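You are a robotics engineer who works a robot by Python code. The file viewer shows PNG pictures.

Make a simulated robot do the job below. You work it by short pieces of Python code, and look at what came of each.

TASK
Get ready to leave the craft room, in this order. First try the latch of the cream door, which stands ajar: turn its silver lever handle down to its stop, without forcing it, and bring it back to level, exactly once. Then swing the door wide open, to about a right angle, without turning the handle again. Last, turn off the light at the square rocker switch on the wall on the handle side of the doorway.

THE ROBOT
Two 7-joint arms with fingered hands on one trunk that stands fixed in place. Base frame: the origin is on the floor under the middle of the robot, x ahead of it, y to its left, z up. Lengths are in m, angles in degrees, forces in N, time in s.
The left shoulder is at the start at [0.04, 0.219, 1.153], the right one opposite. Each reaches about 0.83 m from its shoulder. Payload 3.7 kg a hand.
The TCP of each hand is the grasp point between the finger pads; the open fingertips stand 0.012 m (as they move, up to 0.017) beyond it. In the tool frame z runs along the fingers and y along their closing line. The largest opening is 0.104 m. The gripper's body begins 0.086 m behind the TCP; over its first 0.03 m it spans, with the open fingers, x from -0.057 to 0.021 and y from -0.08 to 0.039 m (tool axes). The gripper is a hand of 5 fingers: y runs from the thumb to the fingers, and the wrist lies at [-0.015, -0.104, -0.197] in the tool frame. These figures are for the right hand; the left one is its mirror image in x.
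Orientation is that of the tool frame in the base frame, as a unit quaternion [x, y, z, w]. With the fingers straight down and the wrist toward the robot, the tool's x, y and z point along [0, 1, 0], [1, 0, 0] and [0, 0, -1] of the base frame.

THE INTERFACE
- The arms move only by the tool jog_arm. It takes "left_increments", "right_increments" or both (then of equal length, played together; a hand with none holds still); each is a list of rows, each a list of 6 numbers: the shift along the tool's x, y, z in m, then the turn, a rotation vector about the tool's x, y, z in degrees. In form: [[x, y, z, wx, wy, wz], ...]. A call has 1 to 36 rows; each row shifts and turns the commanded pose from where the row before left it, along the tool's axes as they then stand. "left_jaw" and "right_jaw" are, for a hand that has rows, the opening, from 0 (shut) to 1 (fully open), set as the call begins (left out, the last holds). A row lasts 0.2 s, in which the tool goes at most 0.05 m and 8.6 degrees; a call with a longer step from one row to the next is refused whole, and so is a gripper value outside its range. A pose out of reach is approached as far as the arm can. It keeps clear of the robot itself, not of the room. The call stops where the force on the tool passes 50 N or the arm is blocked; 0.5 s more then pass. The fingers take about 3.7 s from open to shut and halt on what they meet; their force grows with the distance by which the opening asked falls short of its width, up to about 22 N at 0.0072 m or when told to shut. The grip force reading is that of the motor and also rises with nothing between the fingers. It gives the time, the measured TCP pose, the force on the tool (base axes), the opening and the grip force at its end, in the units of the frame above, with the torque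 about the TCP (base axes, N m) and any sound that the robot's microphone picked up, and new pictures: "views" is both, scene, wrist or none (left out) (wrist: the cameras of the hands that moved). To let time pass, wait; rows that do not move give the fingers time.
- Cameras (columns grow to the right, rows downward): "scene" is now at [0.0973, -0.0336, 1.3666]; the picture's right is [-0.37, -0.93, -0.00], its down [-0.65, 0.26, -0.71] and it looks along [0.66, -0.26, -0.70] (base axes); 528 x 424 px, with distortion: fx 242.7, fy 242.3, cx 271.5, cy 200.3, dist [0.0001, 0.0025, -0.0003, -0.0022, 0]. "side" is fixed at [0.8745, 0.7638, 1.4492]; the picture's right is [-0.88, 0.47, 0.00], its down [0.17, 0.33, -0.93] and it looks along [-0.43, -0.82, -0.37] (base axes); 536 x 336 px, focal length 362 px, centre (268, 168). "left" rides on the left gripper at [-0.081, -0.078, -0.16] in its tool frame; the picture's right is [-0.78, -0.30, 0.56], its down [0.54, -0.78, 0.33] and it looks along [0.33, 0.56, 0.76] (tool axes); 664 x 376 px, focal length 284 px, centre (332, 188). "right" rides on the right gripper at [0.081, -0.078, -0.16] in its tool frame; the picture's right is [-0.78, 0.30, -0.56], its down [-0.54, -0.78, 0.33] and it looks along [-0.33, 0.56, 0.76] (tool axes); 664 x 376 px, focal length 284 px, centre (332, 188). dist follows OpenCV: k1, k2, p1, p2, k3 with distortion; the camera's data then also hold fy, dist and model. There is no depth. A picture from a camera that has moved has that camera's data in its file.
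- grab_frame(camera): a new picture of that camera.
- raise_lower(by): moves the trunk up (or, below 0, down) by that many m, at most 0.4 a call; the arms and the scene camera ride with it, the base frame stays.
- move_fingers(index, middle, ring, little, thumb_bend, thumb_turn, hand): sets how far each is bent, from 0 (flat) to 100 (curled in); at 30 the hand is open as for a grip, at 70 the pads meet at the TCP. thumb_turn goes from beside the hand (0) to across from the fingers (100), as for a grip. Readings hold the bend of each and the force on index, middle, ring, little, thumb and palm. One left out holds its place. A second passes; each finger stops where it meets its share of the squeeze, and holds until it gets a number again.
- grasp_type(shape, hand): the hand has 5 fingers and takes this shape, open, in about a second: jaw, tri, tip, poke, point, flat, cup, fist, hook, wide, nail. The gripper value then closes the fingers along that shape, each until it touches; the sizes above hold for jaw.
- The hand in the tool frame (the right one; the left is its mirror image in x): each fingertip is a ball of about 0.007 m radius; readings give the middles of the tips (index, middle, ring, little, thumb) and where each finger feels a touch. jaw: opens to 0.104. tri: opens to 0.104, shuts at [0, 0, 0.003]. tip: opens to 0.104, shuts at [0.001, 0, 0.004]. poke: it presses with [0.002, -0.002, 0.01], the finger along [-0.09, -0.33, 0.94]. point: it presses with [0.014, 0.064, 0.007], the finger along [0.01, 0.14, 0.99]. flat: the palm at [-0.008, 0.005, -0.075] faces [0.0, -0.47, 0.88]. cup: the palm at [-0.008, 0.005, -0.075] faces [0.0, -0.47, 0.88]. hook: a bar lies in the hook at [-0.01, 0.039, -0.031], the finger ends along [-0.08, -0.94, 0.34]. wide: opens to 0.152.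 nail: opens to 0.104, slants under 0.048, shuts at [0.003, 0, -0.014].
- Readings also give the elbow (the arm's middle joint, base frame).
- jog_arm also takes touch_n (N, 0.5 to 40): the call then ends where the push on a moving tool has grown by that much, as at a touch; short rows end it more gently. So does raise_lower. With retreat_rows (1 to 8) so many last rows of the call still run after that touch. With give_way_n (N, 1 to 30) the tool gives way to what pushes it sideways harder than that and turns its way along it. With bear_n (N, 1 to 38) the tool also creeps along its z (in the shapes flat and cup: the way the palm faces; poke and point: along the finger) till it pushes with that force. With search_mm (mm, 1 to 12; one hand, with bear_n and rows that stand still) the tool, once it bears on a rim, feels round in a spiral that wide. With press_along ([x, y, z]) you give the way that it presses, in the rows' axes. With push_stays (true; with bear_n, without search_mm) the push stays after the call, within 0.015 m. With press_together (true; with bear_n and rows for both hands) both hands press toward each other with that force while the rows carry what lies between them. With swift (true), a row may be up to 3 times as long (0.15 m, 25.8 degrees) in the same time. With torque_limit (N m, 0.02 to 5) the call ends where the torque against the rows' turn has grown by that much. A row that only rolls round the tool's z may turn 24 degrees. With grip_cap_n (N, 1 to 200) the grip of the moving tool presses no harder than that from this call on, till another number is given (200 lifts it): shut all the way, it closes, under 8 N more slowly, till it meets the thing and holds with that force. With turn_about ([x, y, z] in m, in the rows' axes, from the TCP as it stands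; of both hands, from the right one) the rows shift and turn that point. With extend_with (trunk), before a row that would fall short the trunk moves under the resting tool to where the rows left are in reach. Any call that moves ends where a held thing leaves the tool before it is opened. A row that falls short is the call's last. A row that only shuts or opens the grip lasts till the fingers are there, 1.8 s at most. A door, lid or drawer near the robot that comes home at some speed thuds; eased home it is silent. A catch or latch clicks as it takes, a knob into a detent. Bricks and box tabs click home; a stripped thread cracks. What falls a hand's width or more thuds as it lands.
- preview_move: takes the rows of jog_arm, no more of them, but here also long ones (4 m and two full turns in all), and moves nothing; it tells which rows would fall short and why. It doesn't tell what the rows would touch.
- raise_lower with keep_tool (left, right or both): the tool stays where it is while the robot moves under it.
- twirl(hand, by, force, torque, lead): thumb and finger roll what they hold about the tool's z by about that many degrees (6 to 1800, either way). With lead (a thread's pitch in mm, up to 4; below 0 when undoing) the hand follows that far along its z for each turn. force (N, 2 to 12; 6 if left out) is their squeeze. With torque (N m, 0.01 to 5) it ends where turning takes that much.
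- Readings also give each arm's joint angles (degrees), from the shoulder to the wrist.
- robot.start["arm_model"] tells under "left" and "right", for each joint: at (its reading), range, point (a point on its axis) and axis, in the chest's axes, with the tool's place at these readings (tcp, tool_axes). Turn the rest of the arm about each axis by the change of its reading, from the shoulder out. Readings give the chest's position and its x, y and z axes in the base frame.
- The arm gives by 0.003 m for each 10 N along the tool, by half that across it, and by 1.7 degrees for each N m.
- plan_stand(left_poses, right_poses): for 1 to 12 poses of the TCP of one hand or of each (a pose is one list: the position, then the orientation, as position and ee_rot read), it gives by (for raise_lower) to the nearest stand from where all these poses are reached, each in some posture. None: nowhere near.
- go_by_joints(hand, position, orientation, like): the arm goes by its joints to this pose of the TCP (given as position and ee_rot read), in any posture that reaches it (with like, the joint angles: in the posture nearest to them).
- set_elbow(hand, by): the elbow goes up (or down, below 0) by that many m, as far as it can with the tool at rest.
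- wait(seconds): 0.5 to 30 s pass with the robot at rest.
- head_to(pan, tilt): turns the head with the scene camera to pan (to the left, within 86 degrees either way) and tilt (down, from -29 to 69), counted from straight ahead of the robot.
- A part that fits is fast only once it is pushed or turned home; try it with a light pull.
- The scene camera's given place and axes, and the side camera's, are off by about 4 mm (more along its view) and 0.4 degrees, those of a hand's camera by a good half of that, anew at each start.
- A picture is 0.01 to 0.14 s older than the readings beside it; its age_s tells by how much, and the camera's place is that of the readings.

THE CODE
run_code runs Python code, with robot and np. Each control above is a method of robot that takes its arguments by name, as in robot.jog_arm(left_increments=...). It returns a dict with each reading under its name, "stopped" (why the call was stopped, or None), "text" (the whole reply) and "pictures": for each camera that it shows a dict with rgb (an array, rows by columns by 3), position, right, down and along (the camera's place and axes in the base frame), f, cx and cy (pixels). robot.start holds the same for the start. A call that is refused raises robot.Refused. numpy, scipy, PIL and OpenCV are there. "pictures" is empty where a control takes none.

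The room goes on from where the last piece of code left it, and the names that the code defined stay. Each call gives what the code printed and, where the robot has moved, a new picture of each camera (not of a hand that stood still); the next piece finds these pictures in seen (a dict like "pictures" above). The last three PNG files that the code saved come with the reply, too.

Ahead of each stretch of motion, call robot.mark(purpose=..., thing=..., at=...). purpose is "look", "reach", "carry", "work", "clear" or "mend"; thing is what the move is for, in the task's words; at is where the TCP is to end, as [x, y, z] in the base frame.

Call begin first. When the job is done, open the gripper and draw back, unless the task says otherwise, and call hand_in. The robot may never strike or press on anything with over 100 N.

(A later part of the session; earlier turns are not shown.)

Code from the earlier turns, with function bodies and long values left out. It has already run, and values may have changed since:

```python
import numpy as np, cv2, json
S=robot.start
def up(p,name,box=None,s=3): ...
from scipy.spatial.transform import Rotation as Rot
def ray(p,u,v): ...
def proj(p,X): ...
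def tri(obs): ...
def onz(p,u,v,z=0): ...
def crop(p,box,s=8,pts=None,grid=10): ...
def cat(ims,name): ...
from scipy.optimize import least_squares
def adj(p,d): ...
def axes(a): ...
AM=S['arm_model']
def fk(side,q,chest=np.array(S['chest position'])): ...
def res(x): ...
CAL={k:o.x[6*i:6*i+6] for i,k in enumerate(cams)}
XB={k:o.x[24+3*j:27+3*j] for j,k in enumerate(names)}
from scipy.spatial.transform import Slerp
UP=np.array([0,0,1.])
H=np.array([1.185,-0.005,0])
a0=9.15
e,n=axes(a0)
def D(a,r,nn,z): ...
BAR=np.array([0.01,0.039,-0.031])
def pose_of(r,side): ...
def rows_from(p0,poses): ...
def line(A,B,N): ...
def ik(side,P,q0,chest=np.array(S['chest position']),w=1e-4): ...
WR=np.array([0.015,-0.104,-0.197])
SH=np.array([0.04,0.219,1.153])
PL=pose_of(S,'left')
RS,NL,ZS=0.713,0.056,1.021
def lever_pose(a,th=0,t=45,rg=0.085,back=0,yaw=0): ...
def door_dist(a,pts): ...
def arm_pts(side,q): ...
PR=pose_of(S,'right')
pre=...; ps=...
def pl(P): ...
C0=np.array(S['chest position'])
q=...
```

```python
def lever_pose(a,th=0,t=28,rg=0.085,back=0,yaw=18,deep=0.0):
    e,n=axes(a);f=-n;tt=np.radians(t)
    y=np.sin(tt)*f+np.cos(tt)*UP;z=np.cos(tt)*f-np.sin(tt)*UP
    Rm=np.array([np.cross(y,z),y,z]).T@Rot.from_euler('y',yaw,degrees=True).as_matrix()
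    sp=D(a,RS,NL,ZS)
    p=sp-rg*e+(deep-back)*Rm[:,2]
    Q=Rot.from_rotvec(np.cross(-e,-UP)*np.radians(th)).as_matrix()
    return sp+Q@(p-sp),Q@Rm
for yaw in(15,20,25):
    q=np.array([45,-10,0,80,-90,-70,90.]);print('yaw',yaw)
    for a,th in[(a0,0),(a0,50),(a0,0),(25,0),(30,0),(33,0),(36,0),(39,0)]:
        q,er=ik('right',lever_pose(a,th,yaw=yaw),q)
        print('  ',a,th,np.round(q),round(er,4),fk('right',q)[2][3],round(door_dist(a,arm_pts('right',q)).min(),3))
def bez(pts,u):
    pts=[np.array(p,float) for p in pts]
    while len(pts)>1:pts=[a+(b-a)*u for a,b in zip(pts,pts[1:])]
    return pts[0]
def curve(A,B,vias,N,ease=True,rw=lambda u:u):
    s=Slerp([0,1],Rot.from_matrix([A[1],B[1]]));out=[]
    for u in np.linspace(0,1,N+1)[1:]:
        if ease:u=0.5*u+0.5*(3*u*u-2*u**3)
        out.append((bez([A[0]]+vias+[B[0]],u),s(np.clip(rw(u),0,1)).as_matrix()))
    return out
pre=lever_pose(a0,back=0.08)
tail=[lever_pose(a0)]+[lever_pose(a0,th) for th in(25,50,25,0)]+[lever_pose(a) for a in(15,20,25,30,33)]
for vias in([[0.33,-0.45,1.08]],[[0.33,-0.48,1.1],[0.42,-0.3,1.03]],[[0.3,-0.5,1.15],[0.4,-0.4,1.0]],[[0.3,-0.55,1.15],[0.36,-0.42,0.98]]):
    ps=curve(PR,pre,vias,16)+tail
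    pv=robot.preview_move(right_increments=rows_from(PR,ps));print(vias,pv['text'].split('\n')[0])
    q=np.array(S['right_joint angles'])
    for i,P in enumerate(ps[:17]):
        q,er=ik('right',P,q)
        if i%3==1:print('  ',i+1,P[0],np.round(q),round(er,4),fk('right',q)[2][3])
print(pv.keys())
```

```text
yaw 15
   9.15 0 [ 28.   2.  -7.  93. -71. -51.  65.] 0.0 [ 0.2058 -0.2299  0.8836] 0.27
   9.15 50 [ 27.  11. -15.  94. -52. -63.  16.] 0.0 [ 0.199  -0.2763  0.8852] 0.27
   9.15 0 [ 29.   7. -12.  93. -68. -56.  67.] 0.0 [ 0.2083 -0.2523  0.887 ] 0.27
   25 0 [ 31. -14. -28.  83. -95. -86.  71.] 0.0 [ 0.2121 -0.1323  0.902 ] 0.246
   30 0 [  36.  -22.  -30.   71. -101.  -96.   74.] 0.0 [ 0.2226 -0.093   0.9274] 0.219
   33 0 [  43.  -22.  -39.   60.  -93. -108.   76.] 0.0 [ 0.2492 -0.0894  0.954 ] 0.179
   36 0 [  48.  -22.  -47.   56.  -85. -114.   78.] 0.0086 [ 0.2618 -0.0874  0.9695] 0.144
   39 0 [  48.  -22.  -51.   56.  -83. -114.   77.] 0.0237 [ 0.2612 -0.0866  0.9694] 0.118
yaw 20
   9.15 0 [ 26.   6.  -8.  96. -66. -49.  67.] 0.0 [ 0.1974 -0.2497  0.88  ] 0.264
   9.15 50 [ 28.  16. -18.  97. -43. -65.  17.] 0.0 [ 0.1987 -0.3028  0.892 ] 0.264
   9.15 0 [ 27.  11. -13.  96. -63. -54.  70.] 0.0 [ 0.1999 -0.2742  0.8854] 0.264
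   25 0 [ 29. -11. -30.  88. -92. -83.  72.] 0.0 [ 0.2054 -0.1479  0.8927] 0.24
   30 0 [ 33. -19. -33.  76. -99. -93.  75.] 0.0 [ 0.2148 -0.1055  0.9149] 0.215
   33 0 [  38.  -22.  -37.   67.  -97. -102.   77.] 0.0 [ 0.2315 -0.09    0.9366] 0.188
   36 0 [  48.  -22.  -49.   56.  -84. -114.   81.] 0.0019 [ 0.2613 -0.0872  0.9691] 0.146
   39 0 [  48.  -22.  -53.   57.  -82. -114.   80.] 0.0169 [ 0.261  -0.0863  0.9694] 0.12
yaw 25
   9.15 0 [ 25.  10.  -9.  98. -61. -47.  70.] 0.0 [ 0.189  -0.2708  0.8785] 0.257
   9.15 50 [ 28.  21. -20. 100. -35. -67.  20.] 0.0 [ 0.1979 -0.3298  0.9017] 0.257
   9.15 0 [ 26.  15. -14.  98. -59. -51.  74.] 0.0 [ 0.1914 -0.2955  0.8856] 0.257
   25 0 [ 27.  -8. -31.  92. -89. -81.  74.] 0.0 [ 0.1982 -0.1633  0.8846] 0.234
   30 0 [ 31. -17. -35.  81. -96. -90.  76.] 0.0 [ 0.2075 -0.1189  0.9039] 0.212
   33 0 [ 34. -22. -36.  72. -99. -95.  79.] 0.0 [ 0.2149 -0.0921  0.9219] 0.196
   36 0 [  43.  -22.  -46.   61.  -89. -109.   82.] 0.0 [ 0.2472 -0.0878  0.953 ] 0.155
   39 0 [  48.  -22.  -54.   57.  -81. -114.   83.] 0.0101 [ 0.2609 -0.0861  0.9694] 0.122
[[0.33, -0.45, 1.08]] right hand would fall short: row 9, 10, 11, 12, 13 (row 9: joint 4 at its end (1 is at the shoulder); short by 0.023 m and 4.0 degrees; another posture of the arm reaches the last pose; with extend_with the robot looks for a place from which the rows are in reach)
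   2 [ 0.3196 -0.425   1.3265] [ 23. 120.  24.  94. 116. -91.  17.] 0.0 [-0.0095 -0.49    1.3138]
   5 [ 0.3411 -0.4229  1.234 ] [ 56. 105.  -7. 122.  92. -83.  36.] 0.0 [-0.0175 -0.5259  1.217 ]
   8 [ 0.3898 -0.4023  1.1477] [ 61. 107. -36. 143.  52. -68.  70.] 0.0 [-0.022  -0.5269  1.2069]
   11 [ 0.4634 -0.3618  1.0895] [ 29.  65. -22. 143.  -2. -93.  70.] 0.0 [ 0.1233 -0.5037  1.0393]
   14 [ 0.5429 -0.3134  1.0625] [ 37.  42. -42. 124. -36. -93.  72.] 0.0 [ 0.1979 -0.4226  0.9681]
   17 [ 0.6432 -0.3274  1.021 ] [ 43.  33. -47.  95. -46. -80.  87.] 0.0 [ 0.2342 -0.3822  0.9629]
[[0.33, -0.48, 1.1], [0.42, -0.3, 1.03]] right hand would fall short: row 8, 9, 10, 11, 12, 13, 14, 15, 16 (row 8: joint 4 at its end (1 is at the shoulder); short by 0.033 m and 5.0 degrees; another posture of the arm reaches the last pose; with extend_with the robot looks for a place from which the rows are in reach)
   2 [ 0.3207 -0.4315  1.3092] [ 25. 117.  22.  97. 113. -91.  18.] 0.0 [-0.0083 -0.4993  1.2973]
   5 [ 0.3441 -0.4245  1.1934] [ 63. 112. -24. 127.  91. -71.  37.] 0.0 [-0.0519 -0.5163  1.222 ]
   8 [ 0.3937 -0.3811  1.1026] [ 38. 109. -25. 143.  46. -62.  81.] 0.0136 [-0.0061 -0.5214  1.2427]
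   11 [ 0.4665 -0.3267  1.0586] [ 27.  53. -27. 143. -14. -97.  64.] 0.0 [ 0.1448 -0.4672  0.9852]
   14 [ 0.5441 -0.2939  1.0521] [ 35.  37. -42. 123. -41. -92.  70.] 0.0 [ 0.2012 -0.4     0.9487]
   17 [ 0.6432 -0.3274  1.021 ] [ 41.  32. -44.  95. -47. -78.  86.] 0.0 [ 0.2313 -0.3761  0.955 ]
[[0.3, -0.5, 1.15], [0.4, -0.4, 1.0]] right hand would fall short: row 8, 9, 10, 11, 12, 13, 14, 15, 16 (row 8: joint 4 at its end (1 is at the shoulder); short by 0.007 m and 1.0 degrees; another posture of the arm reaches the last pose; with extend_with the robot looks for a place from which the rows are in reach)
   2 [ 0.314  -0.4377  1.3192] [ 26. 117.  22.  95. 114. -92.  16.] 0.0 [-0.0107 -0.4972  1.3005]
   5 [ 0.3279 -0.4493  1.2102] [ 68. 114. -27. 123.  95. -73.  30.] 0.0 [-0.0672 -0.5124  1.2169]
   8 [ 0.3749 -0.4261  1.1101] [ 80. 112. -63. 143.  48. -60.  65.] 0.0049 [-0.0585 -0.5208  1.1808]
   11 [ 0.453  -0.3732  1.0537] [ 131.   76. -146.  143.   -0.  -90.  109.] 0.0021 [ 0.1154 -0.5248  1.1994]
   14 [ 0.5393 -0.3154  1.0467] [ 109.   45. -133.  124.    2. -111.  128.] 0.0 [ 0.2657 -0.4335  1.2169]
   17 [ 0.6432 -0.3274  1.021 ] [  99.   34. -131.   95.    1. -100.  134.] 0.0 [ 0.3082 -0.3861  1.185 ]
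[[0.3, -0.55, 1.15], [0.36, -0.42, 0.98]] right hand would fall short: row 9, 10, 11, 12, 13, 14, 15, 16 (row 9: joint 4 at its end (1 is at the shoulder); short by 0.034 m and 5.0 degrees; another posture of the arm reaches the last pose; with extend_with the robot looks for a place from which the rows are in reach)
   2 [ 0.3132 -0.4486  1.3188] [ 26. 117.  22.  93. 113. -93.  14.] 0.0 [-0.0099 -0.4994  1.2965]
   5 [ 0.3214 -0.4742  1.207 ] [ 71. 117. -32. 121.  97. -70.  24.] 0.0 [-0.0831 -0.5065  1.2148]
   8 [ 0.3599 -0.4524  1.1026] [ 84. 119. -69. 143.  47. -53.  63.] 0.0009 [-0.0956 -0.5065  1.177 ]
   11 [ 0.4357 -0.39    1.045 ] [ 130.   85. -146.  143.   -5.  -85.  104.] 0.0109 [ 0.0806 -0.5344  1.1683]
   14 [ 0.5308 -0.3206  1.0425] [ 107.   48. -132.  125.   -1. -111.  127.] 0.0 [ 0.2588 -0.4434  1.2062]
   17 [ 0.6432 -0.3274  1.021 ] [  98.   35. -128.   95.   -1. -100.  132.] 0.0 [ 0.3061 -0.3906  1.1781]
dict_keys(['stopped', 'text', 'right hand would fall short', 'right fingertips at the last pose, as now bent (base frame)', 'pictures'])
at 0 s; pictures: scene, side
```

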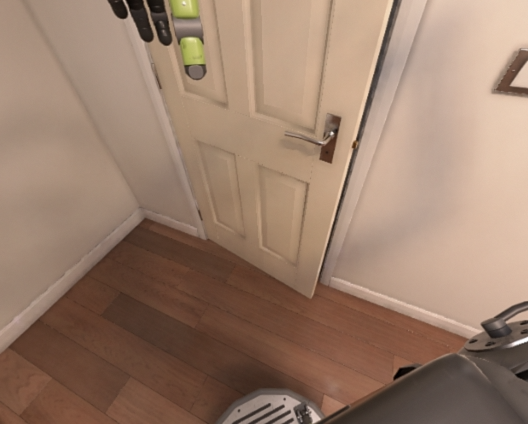

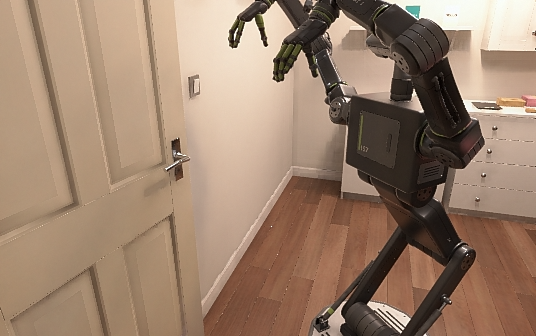

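```python
HP=np.array([[x,y,z] for x in(-0.058,0.024) for y,z in[(0.074,0.011),(0.074,-0.04),(0.03,-0.1),(-0.068,0.011),(-0.068,-0.129)]]+[[0.1,-0.078,-0.16]])
def hand_pts(P,side='right'):return P[0]+(HP*([1,1,1] if side=='right' else[-1,1,1]))@P[1].T
def wall_dist(pts):return (np.atleast_2d(pts)-H)@axes(0)[1]
qs=np.array(S['right_joint angles'])
for q0 in([28,2,-7,100,-71,-51,65.],[35,25,-30,110,-50,-75,70.],[28,2,-7,100,109,51,-115.]):
    qe,er=ik('right',pre,np.array(q0));print(np.round(qe),er)
    ps=[]
    for u in np.linspace(0,1,17)[1:]:
        q=qs+(qe-qs)*u;P=fk('right',q);ps.append(P[:2])
        if round(u*16)%2==0:print('  ',P[0],P[2][5],round(door_dist(a0,hand_pts(P)).min(),3),round(wall_dist(hand_pts(P)).min(),3))
    print(robot.preview_move(right_increments=rows_from(PR,ps+tail))['text'].split('\n')[0])
for vias in([[0.42,-0.48,1.15]],[[0.40,-0.50,1.2],[0.48,-0.36,1.05]],[[0.42,-0.52,1.2],[0.48,-0.42,1.08]]):
  for nm,rw in(('lin',lambda u:u),('late',lambda u:u**1.6)):
    ps=curve(PR,pre,vias,16,rw=rw)
    print(vias,nm,round(min(door_dist(a0,hand_pts(P)).min() for P in ps),3),robot.preview_move(right_increments=rows_from(PR,ps+tail))['text'].split('\n')[0])
```

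```text
[ 22.  -1. -11. 111. -66. -56.  54.] 5.829201186317501e-07
   [ 0.3561 -0.5341  1.29  ] [ 0.2436 -0.5173  1.4826] 0.142 0.119
   [ 0.3936 -0.6113  1.1859] [ 0.2828 -0.5623  1.3739] 0.171 0.042
   [ 0.4333 -0.6428  1.084 ] [ 0.3236 -0.5646  1.2625] 0.146 -0.003
   [ 0.4788 -0.6286  1.0016] [ 0.3616 -0.5263  1.1623] 0.098 -0.021
   [ 0.5272 -0.5732  0.9522] [ 0.3921 -0.4545  1.0851] 0.06 -0.012
   [ 0.5692 -0.4866  0.9446] [ 0.4104 -0.3606  1.0392] 0.013 0.025
   [ 0.5918 -0.3846  0.9816] [ 0.4134 -0.2579  1.0281] 0.0 0.09
   [ 0.5838 -0.2874  1.0567] [ 0.3995 -0.1608  1.0504] 0.063 0.175
every row is in reach
[ 31.  23. -33. 111. -55. -80.  68.] 1.784161159380644e-07
   [ 0.3394 -0.5316  1.2914] [ 0.2414 -0.5091  1.4912] 0.157 0.133
   [ 0.3602 -0.6094  1.1926] [ 0.2793 -0.5518  1.3931] 0.196 0.071
   [ 0.387  -0.6473  1.0978] [ 0.3206 -0.5567  1.2913] 0.15 0.033
   [ 0.4268 -0.6448  1.0206] [ 0.3608 -0.5242  1.1971] 0.101 0.008
   [ 0.4795 -0.6023  0.9716] [ 0.3944 -0.4587  1.1205] 0.07 0.001
   [ 0.5357 -0.5218  0.959 ] [ 0.4152 -0.3687  1.0689] 0.012 0.023
   [ 0.5774 -0.4112  0.9879] [ 0.4181 -0.2652  1.0458] 0.0 0.084
   [ 0.5838 -0.2874  1.0567] [ 0.3995 -0.1608  1.0504] 0.063 0.175
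right hand would fall short: row 16, 17, 18, 19, 20, 21, 22, 23, 24, 25, 26 (row 16: joint 1, 2 at its end (1 is at the shoulder); short by 0.049 m and 7.0 degrees; another posture of the arm reaches the last pose; with extend_with the robot looks for a place from which the rows are in reach)
[  22.   -1.  -11.  111.  114.   56. -126.] 5.815980277531125e-07
   [ 0.389  -0.4598  1.3226] [ 0.2436 -0.5173  1.4826] 0.09 0.154
   [ 0.4605 -0.4768  1.2684] [ 0.2828 -0.5623  1.3739] 0.036 0.101
   [ 0.5233 -0.4728  1.2212] [ 0.3236 -0.5646  1.2625] 0.011 0.07
   [ 0.5723 -0.4541  1.1832] [ 0.3617 -0.5263  1.1623] 0.009 0.058
   [ 0.6037 -0.4262  1.1518] [ 0.3921 -0.4546  1.0851] 0.0 0.063
   [ 0.6159 -0.3914  1.122 ] [ 0.4105 -0.3606  1.0391] 0.0 0.083
   [ 0.6092 -0.3469  1.0898] [ 0.4135 -0.258   1.028 ] 0.007 0.12
   [ 0.5838 -0.2874  1.0567] [ 0.3996 -0.1608  1.0503] 0.063 0.175
every row is in reach
[[0.42, -0.48, 1.15]] lin 0.032 every row is in reach
[[0.42, -0.48, 1.15]] late 0.023 right hand would fall short: row 16, 17, 18, 19, 20, 21, 22, 23, 24, 25, 26 (row 16: joint 1, 2 at its end (1 is at the shoulder); short by 0.012 m and 3.0 degrees; another posture of the arm reaches the last pose; with extend_with the robot looks for a place from which the rows are in reach)
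[[0.4, -0.5, 1.2], [0.48, -0.36, 1.05]] lin 0.038 every row is in reach
[[0.4, -0.5, 1.2], [0.48, -0.36, 1.05]] late 0.03 right hand would fall short: row 16, 17, 18, 19, 20, 21, 22, 23, 24, 25, 26 (row 16: joint 1, 2 at its end (1 is at the shoulder); short by 0.012 m and 4.0 degrees; another posture of the arm reaches the last pose; with extend_with the robot looks for a place from which the rows are in reach)
[[0.42, -0.52, 1.2], [0.48, -0.42, 1.08]] lin 0.022 every row is in reach
[[0.42, -0.52, 1.2], [0.48, -0.42, 1.08]] late 0.016 right hand would fall short: row 16, 17, 18, 19, 20, 21, 22, 23, 24, 25, 26 (row 16: joint 1, 2 at its end (1 is at the shoulder); short by 0.013 m and 3.0 degrees; another posture of the arm reaches the last pose; with extend_with the robot looks for a place from which the rows are in reach)
at 0 s; pictures: scene, side
```

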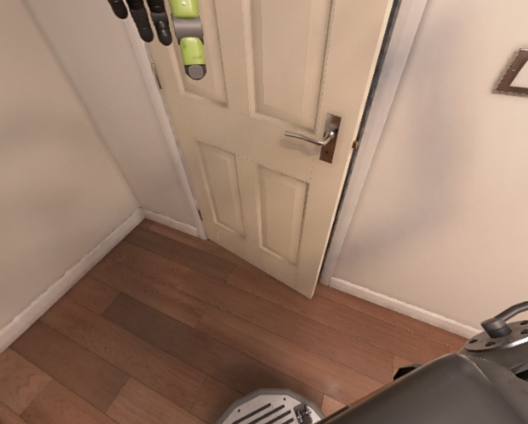

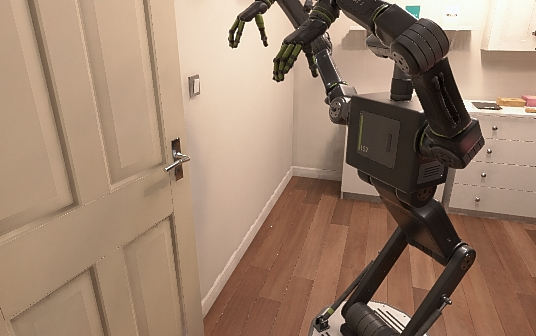

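```python
HP=np.array([[x,y,z] for x in(-0.058,0.024) for y,z in[(0.05,0.015),(0.065,-0.04),(0.03,-0.1),(-0.05,0.011),(-0.068,-0.129)]]+[[0.1,-0.078,-0.16]])
WRR=np.array([-0.015,-0.104,-0.197]);SHR=np.array([0.04,-0.219,1.153])
pre=lever_pose(a0,back=0.085)
cands=[]
import itertools
for x1,y1,z1,x2,y2,z2,k in itertools.product((0.36,0.39,0.42),(-0.46,-0.5),(1.1,1.2),(0.43,0.47),(-0.3,-0.35),(1.0,1.06),(1,1.3,1.6)):
    vias=[[x1,y1,z1],[x2,y2,z2]]
    ps=curve(PR,pre,vias,18,rw=lambda u:1-(1-u)**k)
    cl=min(door_dist(a0,hand_pts(P)).min() for P in ps[:-1]);wd=min(np.linalg.norm(P[0]+P[1]@WRR-SHR) for P in ps)
    if wd>0.24:cands.append((cl,wd,vias,k))
cands.sort(key=lambda c:-c[0]-0.5*c[1])
for c in cands[:8]:
    ps=curve(PR,pre,c[2],18,rw=lambda u:1-(1-u)**c[3]);rw=np.array(rows_from(PR,ps))
    print(np.round(c[:2],3),c[2:],np.linalg.norm(rw[:,:3],axis=1).max().round(3),np.linalg.norm(rw[:,3:],axis=1).max().round(1),robot.preview_move(right_increments=rows_from(PR,ps+tail))['text'].split('\n')[0][:150])
```

```text
[0.075 0.252] ([[0.42, -0.46, 1.2], [0.47, -0.3, 1.06]], 1) 0.034 5.2 right hand would fall short: row 17, 18, 19, 20, 21, 22, 23, 24, 25, 26, 27, 28 (row 17: joint 1, 2 at its end (1 is at the shoulder); short by 0.005 
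[0.078 0.245] ([[0.39, -0.46, 1.2], [0.47, -0.3, 1.06]], 1) 0.034 5.2 right hand would fall short: row 17, 18, 19, 20, 21, 22, 23, 24, 25, 26, 27, 28 (row 17: joint 1, 2 at its end (1 is at the shoulder); short by 0.005 
[0.075 0.247] ([[0.42, -0.46, 1.2], [0.47, -0.3, 1.0]], 1) 0.037 5.2 right hand would fall short: row 17, 18, 19, 20, 21, 22, 23, 24, 25, 26, 27, 28 (row 17: joint 1, 2 at its end (1 is at the shoulder); short by 0.008 
[0.075 0.246] ([[0.42, -0.46, 1.1], [0.47, -0.3, 1.06]], 1) 0.037 5.2 every row is in reach
[0.074 0.247] ([[0.39, -0.5, 1.2], [0.47, -0.3, 1.06]], 1) 0.035 5.2 every row is in reach
[0.075 0.243] ([[0.42, -0.5, 1.2], [0.47, -0.3, 1.06]], 1.3) 0.034 5.8 every row is in reach
[0.075 0.243] ([[0.42, -0.46, 1.1], [0.47, -0.3, 1.0]], 1) 0.04 5.2 every row is in reach
[0.069 0.254] ([[0.42, -0.5, 1.2], [0.47, -0.3, 1.06]], 1) 0.034 5.2 right hand would fall short: row 17, 18, 19, 20, 21, 22, 23, 24, 25, 26, 27, 28 (row 17: joint 1, 2 at its end (1 is at the shoulder); short by 0.005
at 0 s; pictures: scene, side
```

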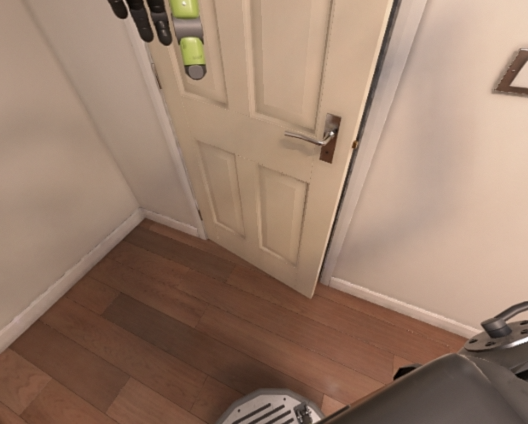

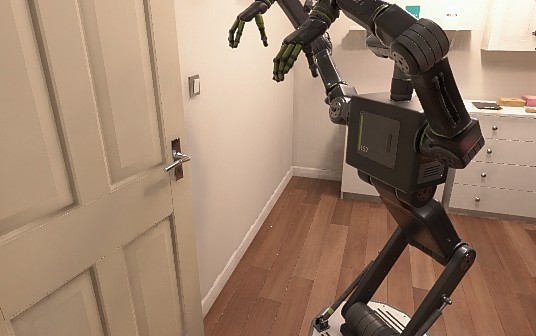

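```python
lev=np.array([D(a0,RS-r,NL,ZS) for r in np.linspace(0,0.118,13)]+[D(a0,RS,m,ZS) for m in np.linspace(0,NL,6)])
rng=np.random.default_rng(0)
for vias,k in(([[0.42,-0.50,1.1],[0.47,-0.30,1.05]],1.1),([[0.42,-0.52,1.15],[0.47,-0.30,1.03]],1.15),([[0.41,-0.49,1.12],[0.47,-0.30,1.03]],1.0)):
    ps=curve(PR,pre,vias,18,rw=lambda u:1-(1-u)**k)
    cl=min(door_dist(a0,hand_pts(P)).min() for P in ps);wd=min(np.linalg.norm(P[0]+P[1]@WRR-SHR) for P in ps)
    ll=min(np.linalg.norm(hand_pts(P)[:,None]-lev[None],axis=2).min() for P in ps)
    ok=[]
    for j in range(5):
        v=(np.array(vias)+(j>0)*rng.normal(0,0.008,(2,3))).tolist()
        ps=curve(PR,pre,v,18,rw=lambda u:1-(1-u)**k)
        ok.append(robot.preview_move(right_increments=rows_from(PR,ps+tail))['text'].split('\n')[0][:45])
    print(vias,k,round(cl,3),round(wd,3),round(ll,3),ok)
```

```text
[[0.42, -0.5, 1.1], [0.47, -0.3, 1.05]] 1.1 0.071 0.245 0.07 ['every row is in reach', 'every row is in reach', 'every row is in reach', 'every row is in reach', 'every row is in reach']
[[0.42, -0.52, 1.15], [0.47, -0.3, 1.03]] 1.15 0.07 0.246 0.068 ['every row is in reach', 'every row is in reach', 'every row is in reach', 'every row is in reach', 'every row is in reach']
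[[0.41, -0.49, 1.12], [0.47, -0.3, 1.03]] 1.0 0.073 0.245 0.067 ['every row is in reach', 'every row is in reach', 'every row is in reach', 'every row is in reach', 'every row is in reach']
at 0 s; pictures: scene, side
```

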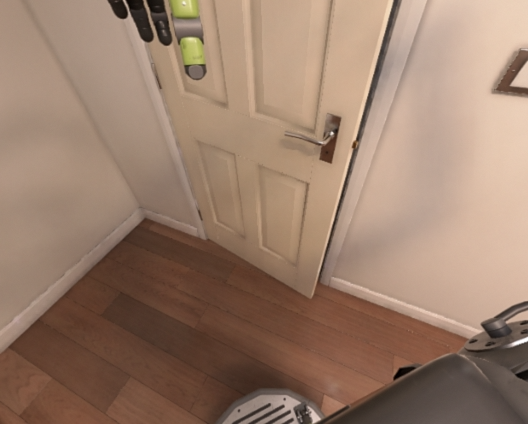

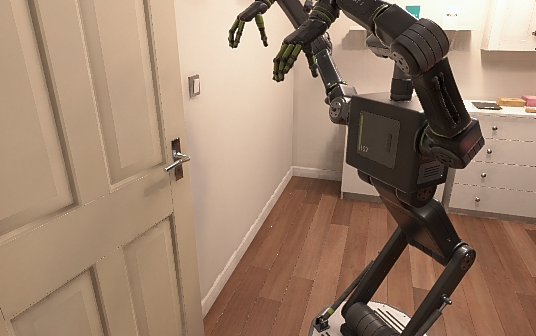

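```python
def show(r,side):
    print('stopped:',r['stopped'],'t',r['t'])
    for k in r:
        if k.startswith(side) or k not in S and k not in('pictures',):print(' ',k,r[k])
    print('  chest',r['chest position'])
def fl(p):return [round(float(v),4) for v in p]
ps=curve(PR,pre,[[0.42,-0.50,1.1],[0.47,-0.30,1.05]],18,rw=lambda u:1-(1-u)**1.1)
robot.mark(purpose='reach',thing='silver lever handle',at=fl(pre[0]))
r=robot.jog_arm(right_increments=rows_from(PR,ps),right_jaw=0.55,views='both')
CR=pre
show(r,'right');print(pl(pre))
P1=r['pictures']
```

```text
stopped: None t 5.0
  right_position [0.5802, -0.2827, 1.0623]
  right_ee_rot [0.78, 0.338, 0.286, 0.442]
  right_wrist_force [0.5, -0.3, -0.3]
  right_ft_torque [0.0, -0.01, -0.02]
  right_grip_width 0.0574
  right_grip_force 0.0
  right_shape jaw
  right_bend [48.0, 48.0, 48.0, 49.0, 48.0, 100.0]
  right_finger forces [0.0, 0.1, 0.1, 0.0, 0.0, 0.1]
  right_fingertips [[0.0057, 0.0355, 0.0029], [-0.0116, 0.0359, 0.004], [-0.0266, 0.0359, -0.0001], [-0.0419, 0.0352, -0.0095], [-0.0006, -0.0365, 0.0033]]
  right_joint angles [49.9, 38.0, -58.7, 112.6, -40.3, -98.8, 82.1]
  right_elbow [0.2445, -0.4003, 0.9918]
  right joints allow a turn about the tool's z of [140.0, -310.0]
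  chest [0.0019, -0.0003, 1.1529]
[0.5800818826679511, -0.28493504767469513, 1.0589519890652372, 0.7807225871425731, 0.33722282904157386, 0.2841444047376014, 0.44273577081021903]
at 5 s; pictures: scene, right, side
```

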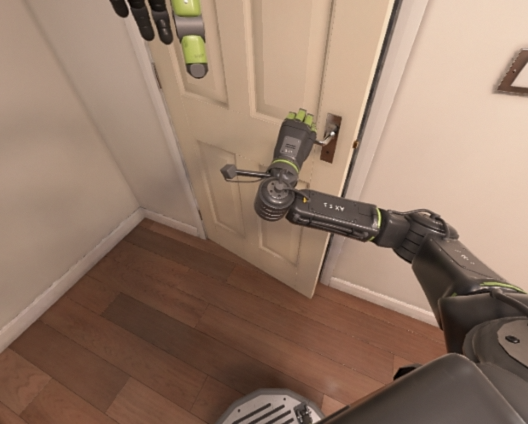

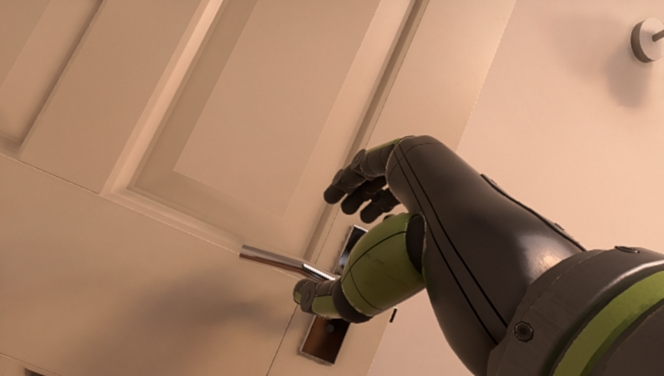

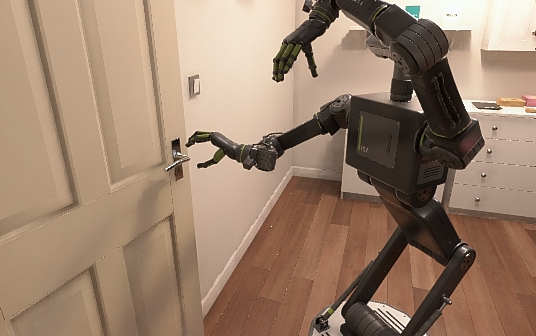

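```python
R1=seen['right'];Pm=pose_of(r,'right')
tips=Pm[0]+np.array(r['right_fingertips'])@Pm[1].T
pts=np.vstack([lev,[XB[k] for k in('plateBL','plateBR','plateTL','plateTR','key')],tips])
cat([crop(R1,(225,180,410,376),5,pts)],'a.png')
cat([crop(seen['side'],(155,120,235,190),12,pts)],'b.png')
print(R1['position'])
```

```text
[ 0.4885 -0.112   1.0758]
at 5 s; pictures: a.png, b.png
```

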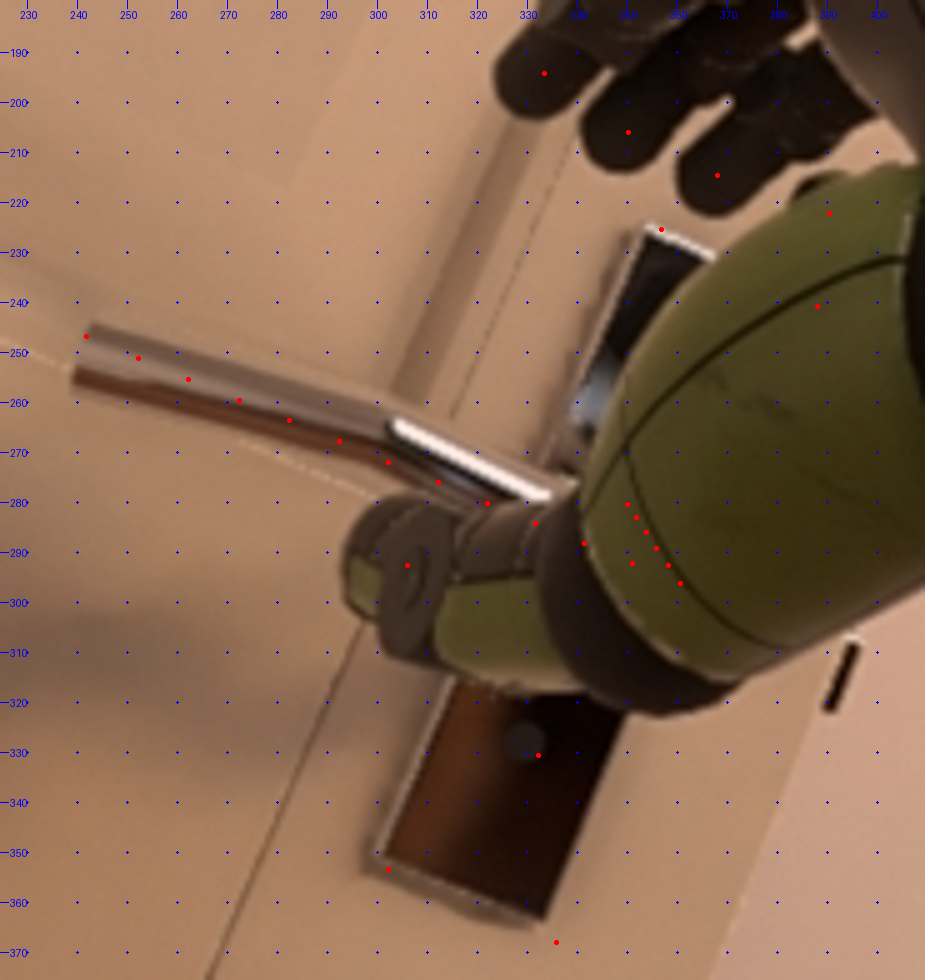

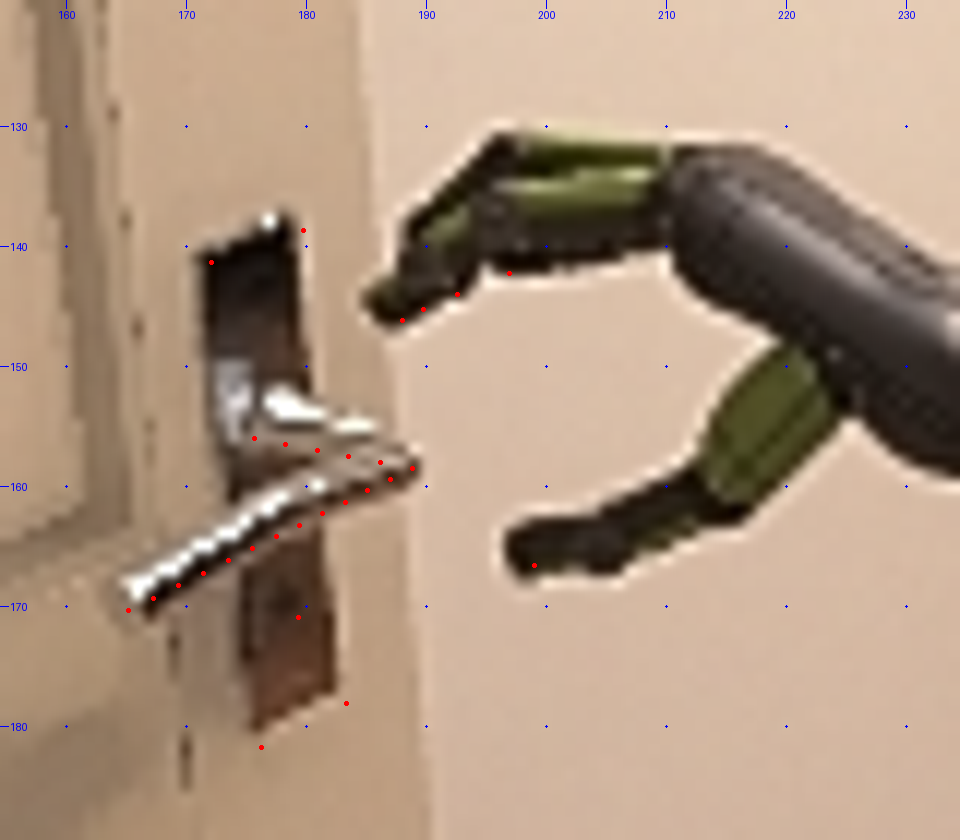

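```python
ZS=1.023
G=lever_pose(a0,rg=0.083,deep=0.004)
robot.mark(purpose='reach',thing='silver lever handle',at=fl(G[0]))
ps=curve(Pm,G,[],6)
r=robot.jog_arm(right_increments=rows_from(Pm,ps),right_jaw=0.38,views='none')
show(r,'right');print(pl(G))
def gf(c):
    g=robot.grab_frame(camera=c);return g['pictures'][c]
def look(name='a.png'):
    a=gf('right');b=gf('side');c=gf('scene')
    cat([crop(a,(230,150,430,330),3,grid=0),crop(b,(150,125,230,205),7,grid=0),crop(c,(270,100,370,190),5,grid=0)],name);return a,b,c
_=look()
```

```text
stopped: None t 6.6
  right_position [0.646, -0.3327, 1.0211]
  right_ee_rot [0.781, 0.336, 0.281, 0.445]
  right_wrist_force [0.1, 1.3, 0.5]
  right_ft_torque [0.02, -0.01, -0.03]
  right_grip_width 0.0399
  right_grip_force 0.0
  right_shape jaw
  right_bend [55.0, 55.0, 54.0, 55.0, 54.0, 100.0]
  right_finger forces [0.0, 0.0, 0.1, 0.0, 0.0, 0.0]
  right_fingertips [[0.0055, 0.0269, 0.0039], [-0.0106, 0.0269, 0.0035], [-0.0269, 0.028, 0.0006], [-0.0437, 0.0292, -0.0112], [-0.0004, -0.0275, 0.003]]
  right_joint angles [50.2, 38.4, -58.4, 95.2, -39.6, -85.5, 92.7]
  right_elbow [0.2462, -0.4021, 0.9974]
  right joints allow a turn about the tool's z of [150.0, -300.0]
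  chest [0.0023, -0.0004, 1.1526]
[0.6445234409724488, -0.3305768010290588, 1.0212140240439886, 0.7807225871425731, 0.33722282904157386, 0.2841444047376014, 0.44273577081021903]
at 7 s; pictures: scene, right, side, a.png
```

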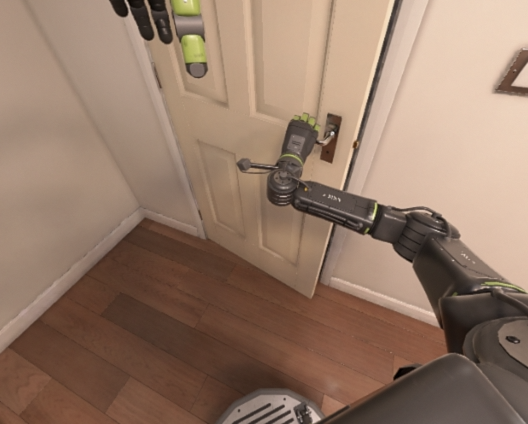

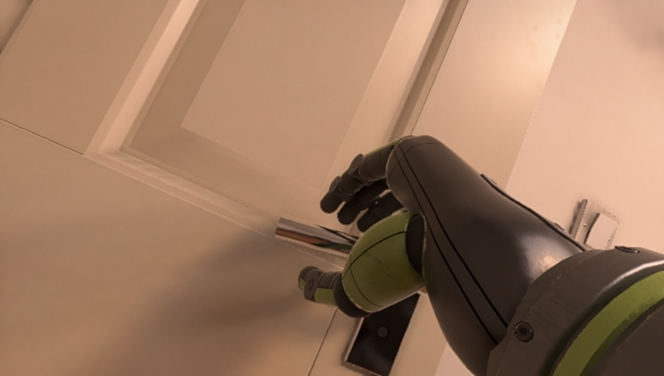

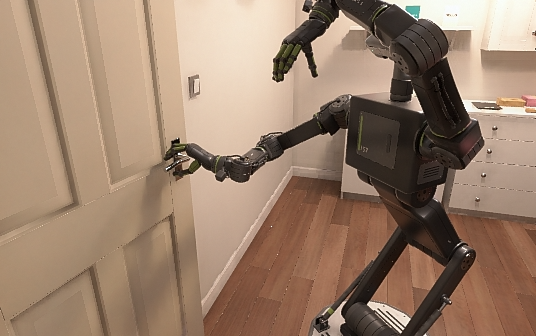

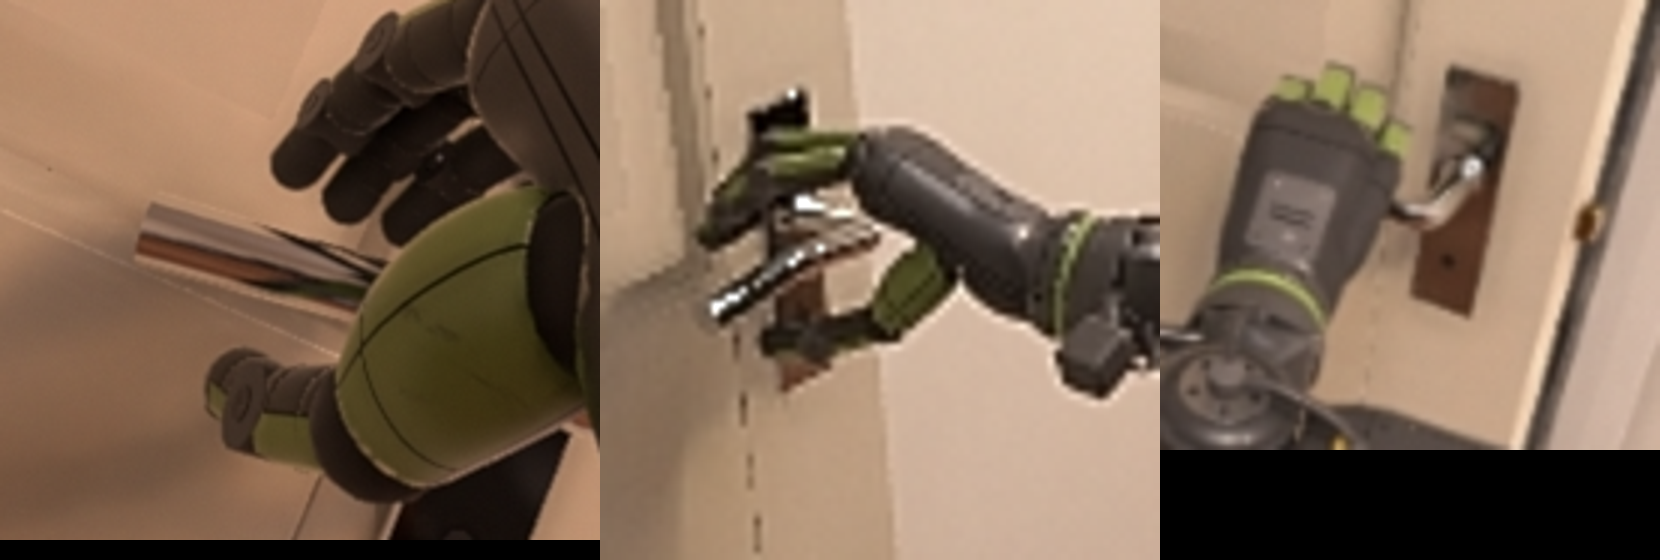

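```python
R2=seen['right'];SD_level=seen['side'];SC_level=seen['scene']
robot.mark(purpose='reach',thing='silver lever handle',at=fl(r['right_position']))
r=robot.jog_arm(right_increments=[[0]*6],right_jaw=0.0,views='none')
show(r,'right')
_=look()
```

```text
stopped: None t 8.7
  left_mean force [-0.02, -0.01, -0.1]
  right_position [0.6457, -0.3328, 1.0167]
  right_ee_rot [0.782, 0.337, 0.278, 0.444]
  right_wrist_force [0.4, -0.2, -5.4]
  right_mean force [0.03, -0.22, -0.53]
  right_ft_torque [-0.1, -0.1, -0.05]
  right_grip_width 0.0024
  right_grip_force 22.5
  right_shape jaw
  right_bend [71.0, 72.0, 71.0, 72.0, 67.0, 100.0]
  right_finger forces [3.5, 0.0, 0.1, 0.0, 21.6, 0.0]
  right_fingertips [[0.0019, 0.0015, 0.0035], [-0.0109, 0.0005, 0.0005], [-0.0263, 0.0009, -0.0006], [-0.042, 0.0033, -0.0129], [-0.002, -0.0071, 0.0005]]
  right_touch [[0.0025, 0.0062, -0.0134], None, None, None, [0.0007, -0.0068, -0.0081]]
  right_joint angles [49.9, 38.4, -58.7, 95.1, -39.8, -85.5, 92.9]
  right_elbow [0.2455, -0.3995, 0.9909]
  right joints allow a turn about the tool's z of [150.0, -300.0]
  chest [0.0031, -0.0025, 1.152]
at 9 s; pictures: scene, right, side, a.png
```

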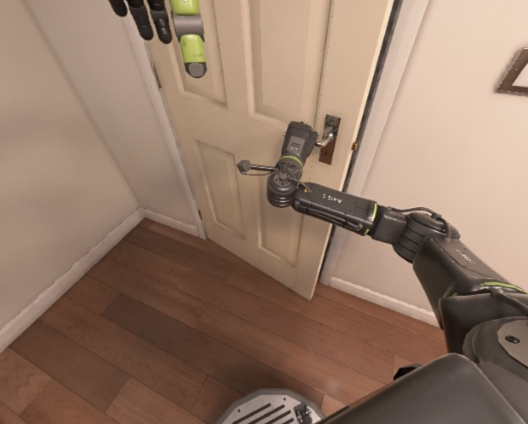

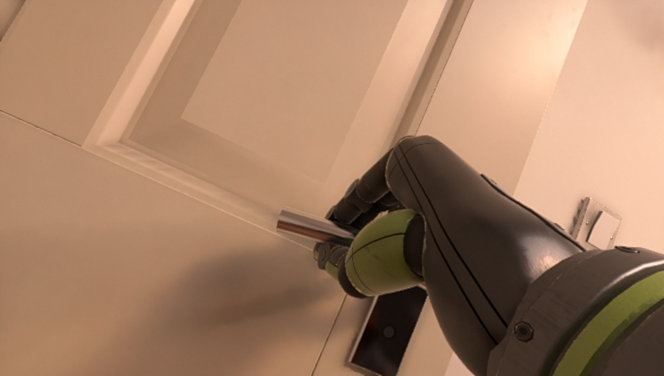

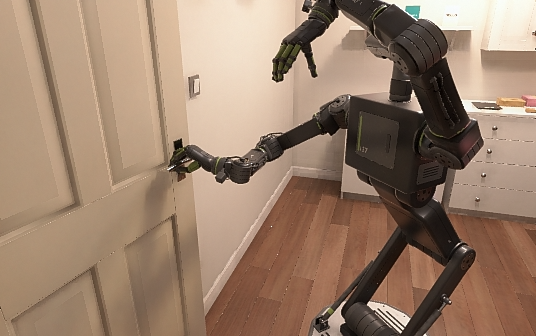

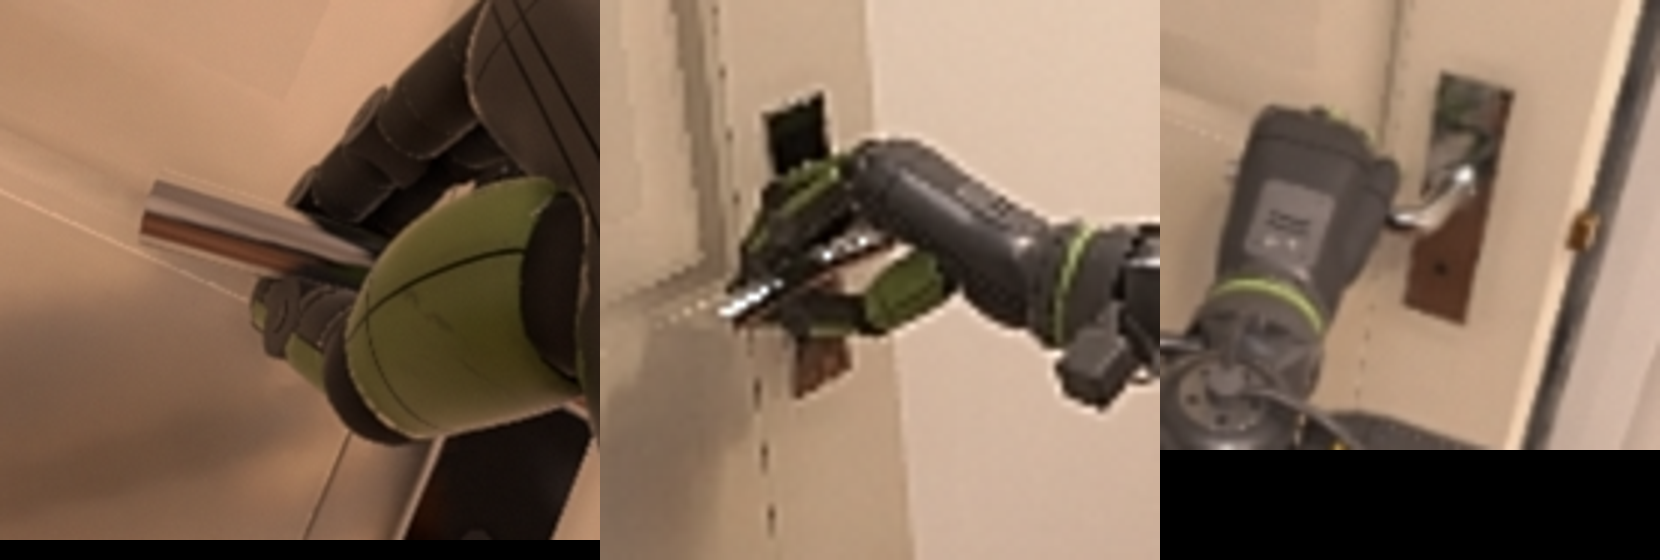

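```python
sdA=lambda p:adj(p,CAL['sd']);scA=lambda p:adj(p,CAL['sc'])
def edge_angle(p,rowsv=(20,40,60,250,280),guess=10):
    pass
a1=9.85
Pg=pose_of(r,'right')
def turned(P,th,a):
    e,n=axes(a);sp=D(a,RS,NL,1.022);Q=Rot.from_rotvec(np.cross(-e,-UP)*np.radians(th)).as_matrix()
    return sp+Q@(P[0]-sp),Q@P[1]
def tq(r,a):
    e,n=axes(a);sp=D(a,RS,NL,1.022);ax=np.cross(-e,-UP)
    Fv=np.array(r['right_wrist_force']);T=np.array(r['right_ft_torque'])+np.cross(np.array(r['right_position'])-sp,Fv)
    P=pose_of(r,'right');ang=np.degrees(Rot.from_matrix(P[1]@Pg[1].T).as_rotvec()@ax)
    print('hand angle %.1f  resisting torque %.2f  F(e,n,z)'%(ang,-T@ax),Fv@np.array([e,n,UP]).T)
tq(r,a1)
ps=[turned(Pg,th,a1) for th in(3,6,9,12,15,18,20)]
robot.mark(purpose='work',thing='silver lever handle',at=fl(ps[-1][0]))
r=robot.jog_arm(right_increments=rows_from(Pg,ps),touch_n=24)
show(r,'right');tq(r,a1)
_=look()
```

```text
hand angle 0.0  resisting torque -0.42  F(e,n,z) [-0.2119 -0.3938 -5.4   ]
stopped: stopped in row 7 (right hand): the held thing left the tool; the commanded pose is now the measured one t 10.7
  right_position [0.6389, -0.3348, 0.9936]
  right_ee_rot [0.766, 0.42, 0.136, 0.468]
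  right_wrist_force [0.2, -0.5, 1.1]
  right_ft_torque [0.06, 0.02, -0.02]
  right_grip_width 0.0003
  right_grip_force 10.6
  right_shape jaw
  right_bend [71.0, 71.0, 72.0, 72.0, 70.0, 100.0]
  right_finger forces [1.1, 0.1, 0.7, 0.0, 0.0, 0.0]
  right_fingertips [[0.0067, 0.0027, 0.0038], [-0.0102, 0.0022, 0.0027], [-0.027, 0.0002, -0.0004], [-0.0418, 0.0018, -0.0125], [-0.0014, -0.002, 0.0]]
  right_touch [[0.0113, 0.0125, -0.043], None, [-0.033, 0.005, 0.004], None, None]
  right_joint angles [51.3, 39.9, -61.1, 96.2, -32.7, -84.8, 75.4]
  right_elbow [0.2474, -0.4085, 0.9992]
  right joints allow a turn about the tool's z of [140.0, -270.0]
  stopped in row 7 (right hand) the held thing left the tool; the commanded pose is now the measured one
  chest [0.0025, -0.0009, 1.1521]
hand angle 19.2  resisting torque 0.10  F(e,n,z) [ 0.1243 -0.524   1.1   ]
at 11 s; pictures: scene, right, side, a.png
```

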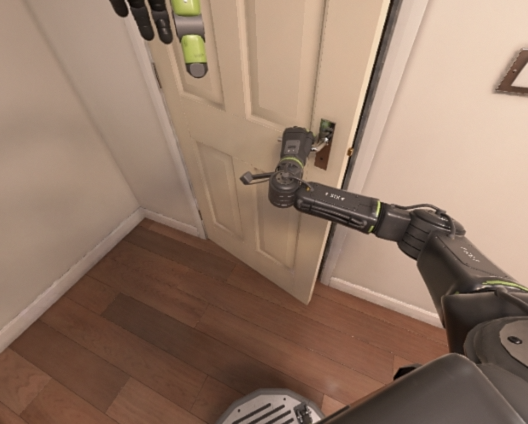

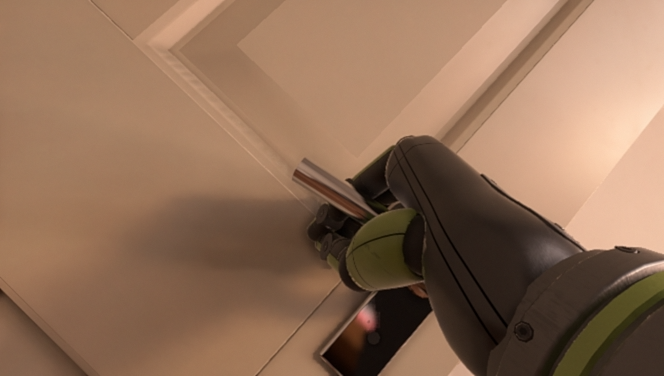

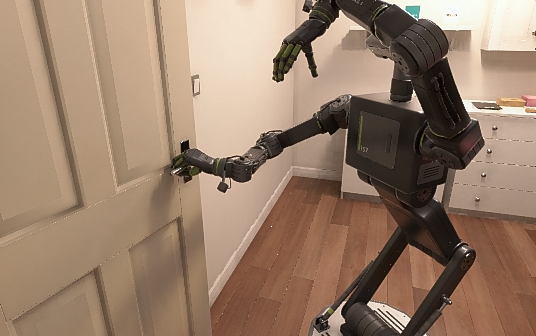

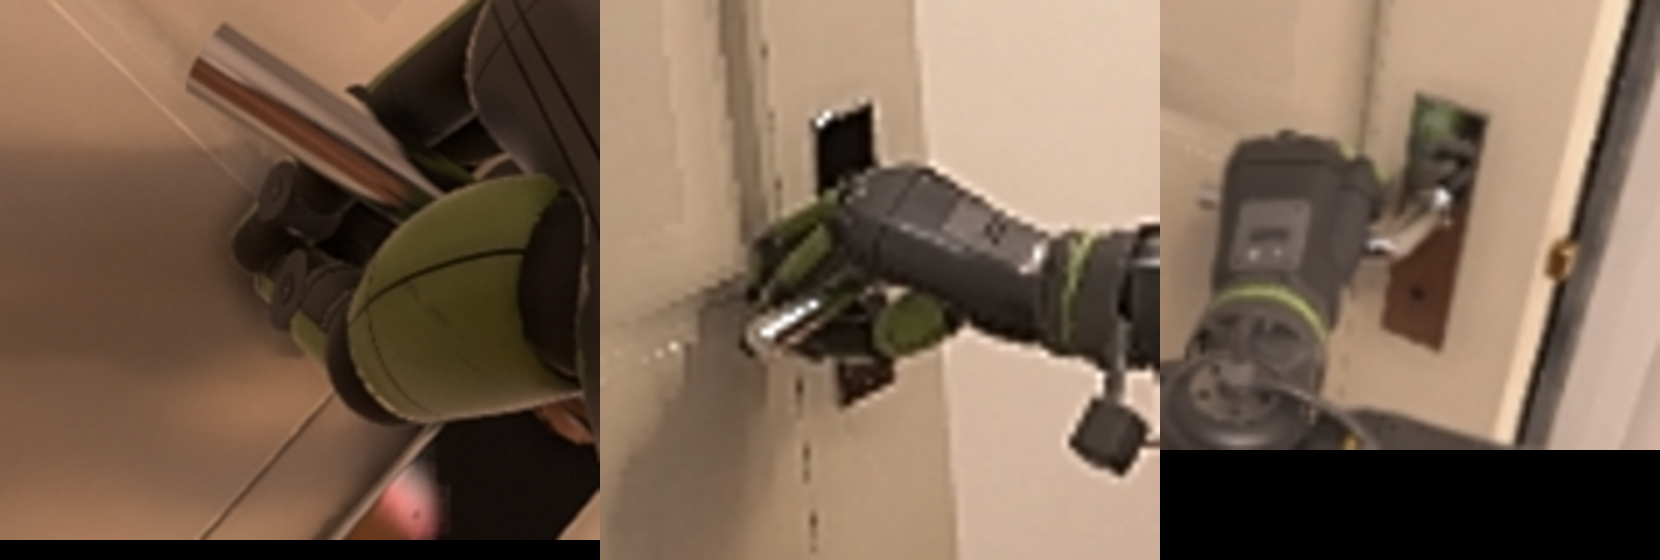

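```python
def model_pts(a,th=0):
    c,s=np.cos(np.radians(th)),np.sin(np.radians(th))
    return np.array([D(a,RS-x*c,NL,1.021-x*s) for x in(0,0.04,0.08,0.118)]+[D(a,0.6934,0.007,0.9332),D(a,0.7335,0.007,0.9332),D(a,0.6934,0.007,1.08),D(a,0.7335,0.007,1.08),D(a,0.7135,0.008,0.9667)]+[D(a,0.7745,0,z) for z in(0.01,0.6,0.85,1.15,1.3)])
a2=11.7
cat([crop(seen['right'],(270,140,440,376),4,model_pts(a2)),crop(sdA(seen['side']),(160,125,220,200),12,model_pts(a2))],'a.png')
cat([crop(sdA(SD_level),(150,125,210,200),10,model_pts(a0)),crop(R2,(260,180,430,376),4,model_pts(a0))],'b.png')
Pn=pose_of(r,'right');e,n=axes(a2)
def indoor(p,a):
    e,n=axes(a);return (np.atleast_2d(p)-H)@np.array([e,n,UP]).T
print(indoor(Pn[0]+np.array(r['right_fingertips'])@Pn[1].T,a2))
print(indoor(Pn[0]+np.array([t for t in r['right_touch'] if t is not None])@Pn[1].T,a2))
print('lever in tool',(model_pts(a2)[:4]-Pn[0])@Pn[1])
print('n, up in tool',n@Pn[1],UP@Pn[1])
```

```text
[[0.6297 0.0218 0.9926]
 [0.6459 0.0178 0.9959]
 [0.6627 0.0161 0.999 ]
 [0.6781 0.0209 1.0094]
 [0.6394 0.0247 0.9922]]
[[0.6304 0.0578 1.0245]
 [0.666  0.0084 1.0017]]
lever in tool [[-0.0657 -0.0157 -0.0539]
 [-0.0284 -0.003  -0.047 ]
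 [ 0.009   0.0096 -0.0401]
 [ 0.0444  0.0216 -0.0336]]
n, up in tool [ 0.3086 -0.4584 -0.8334] [-0.1846  0.8307 -0.5253]
at 11 s; pictures: a.png, b.png
```

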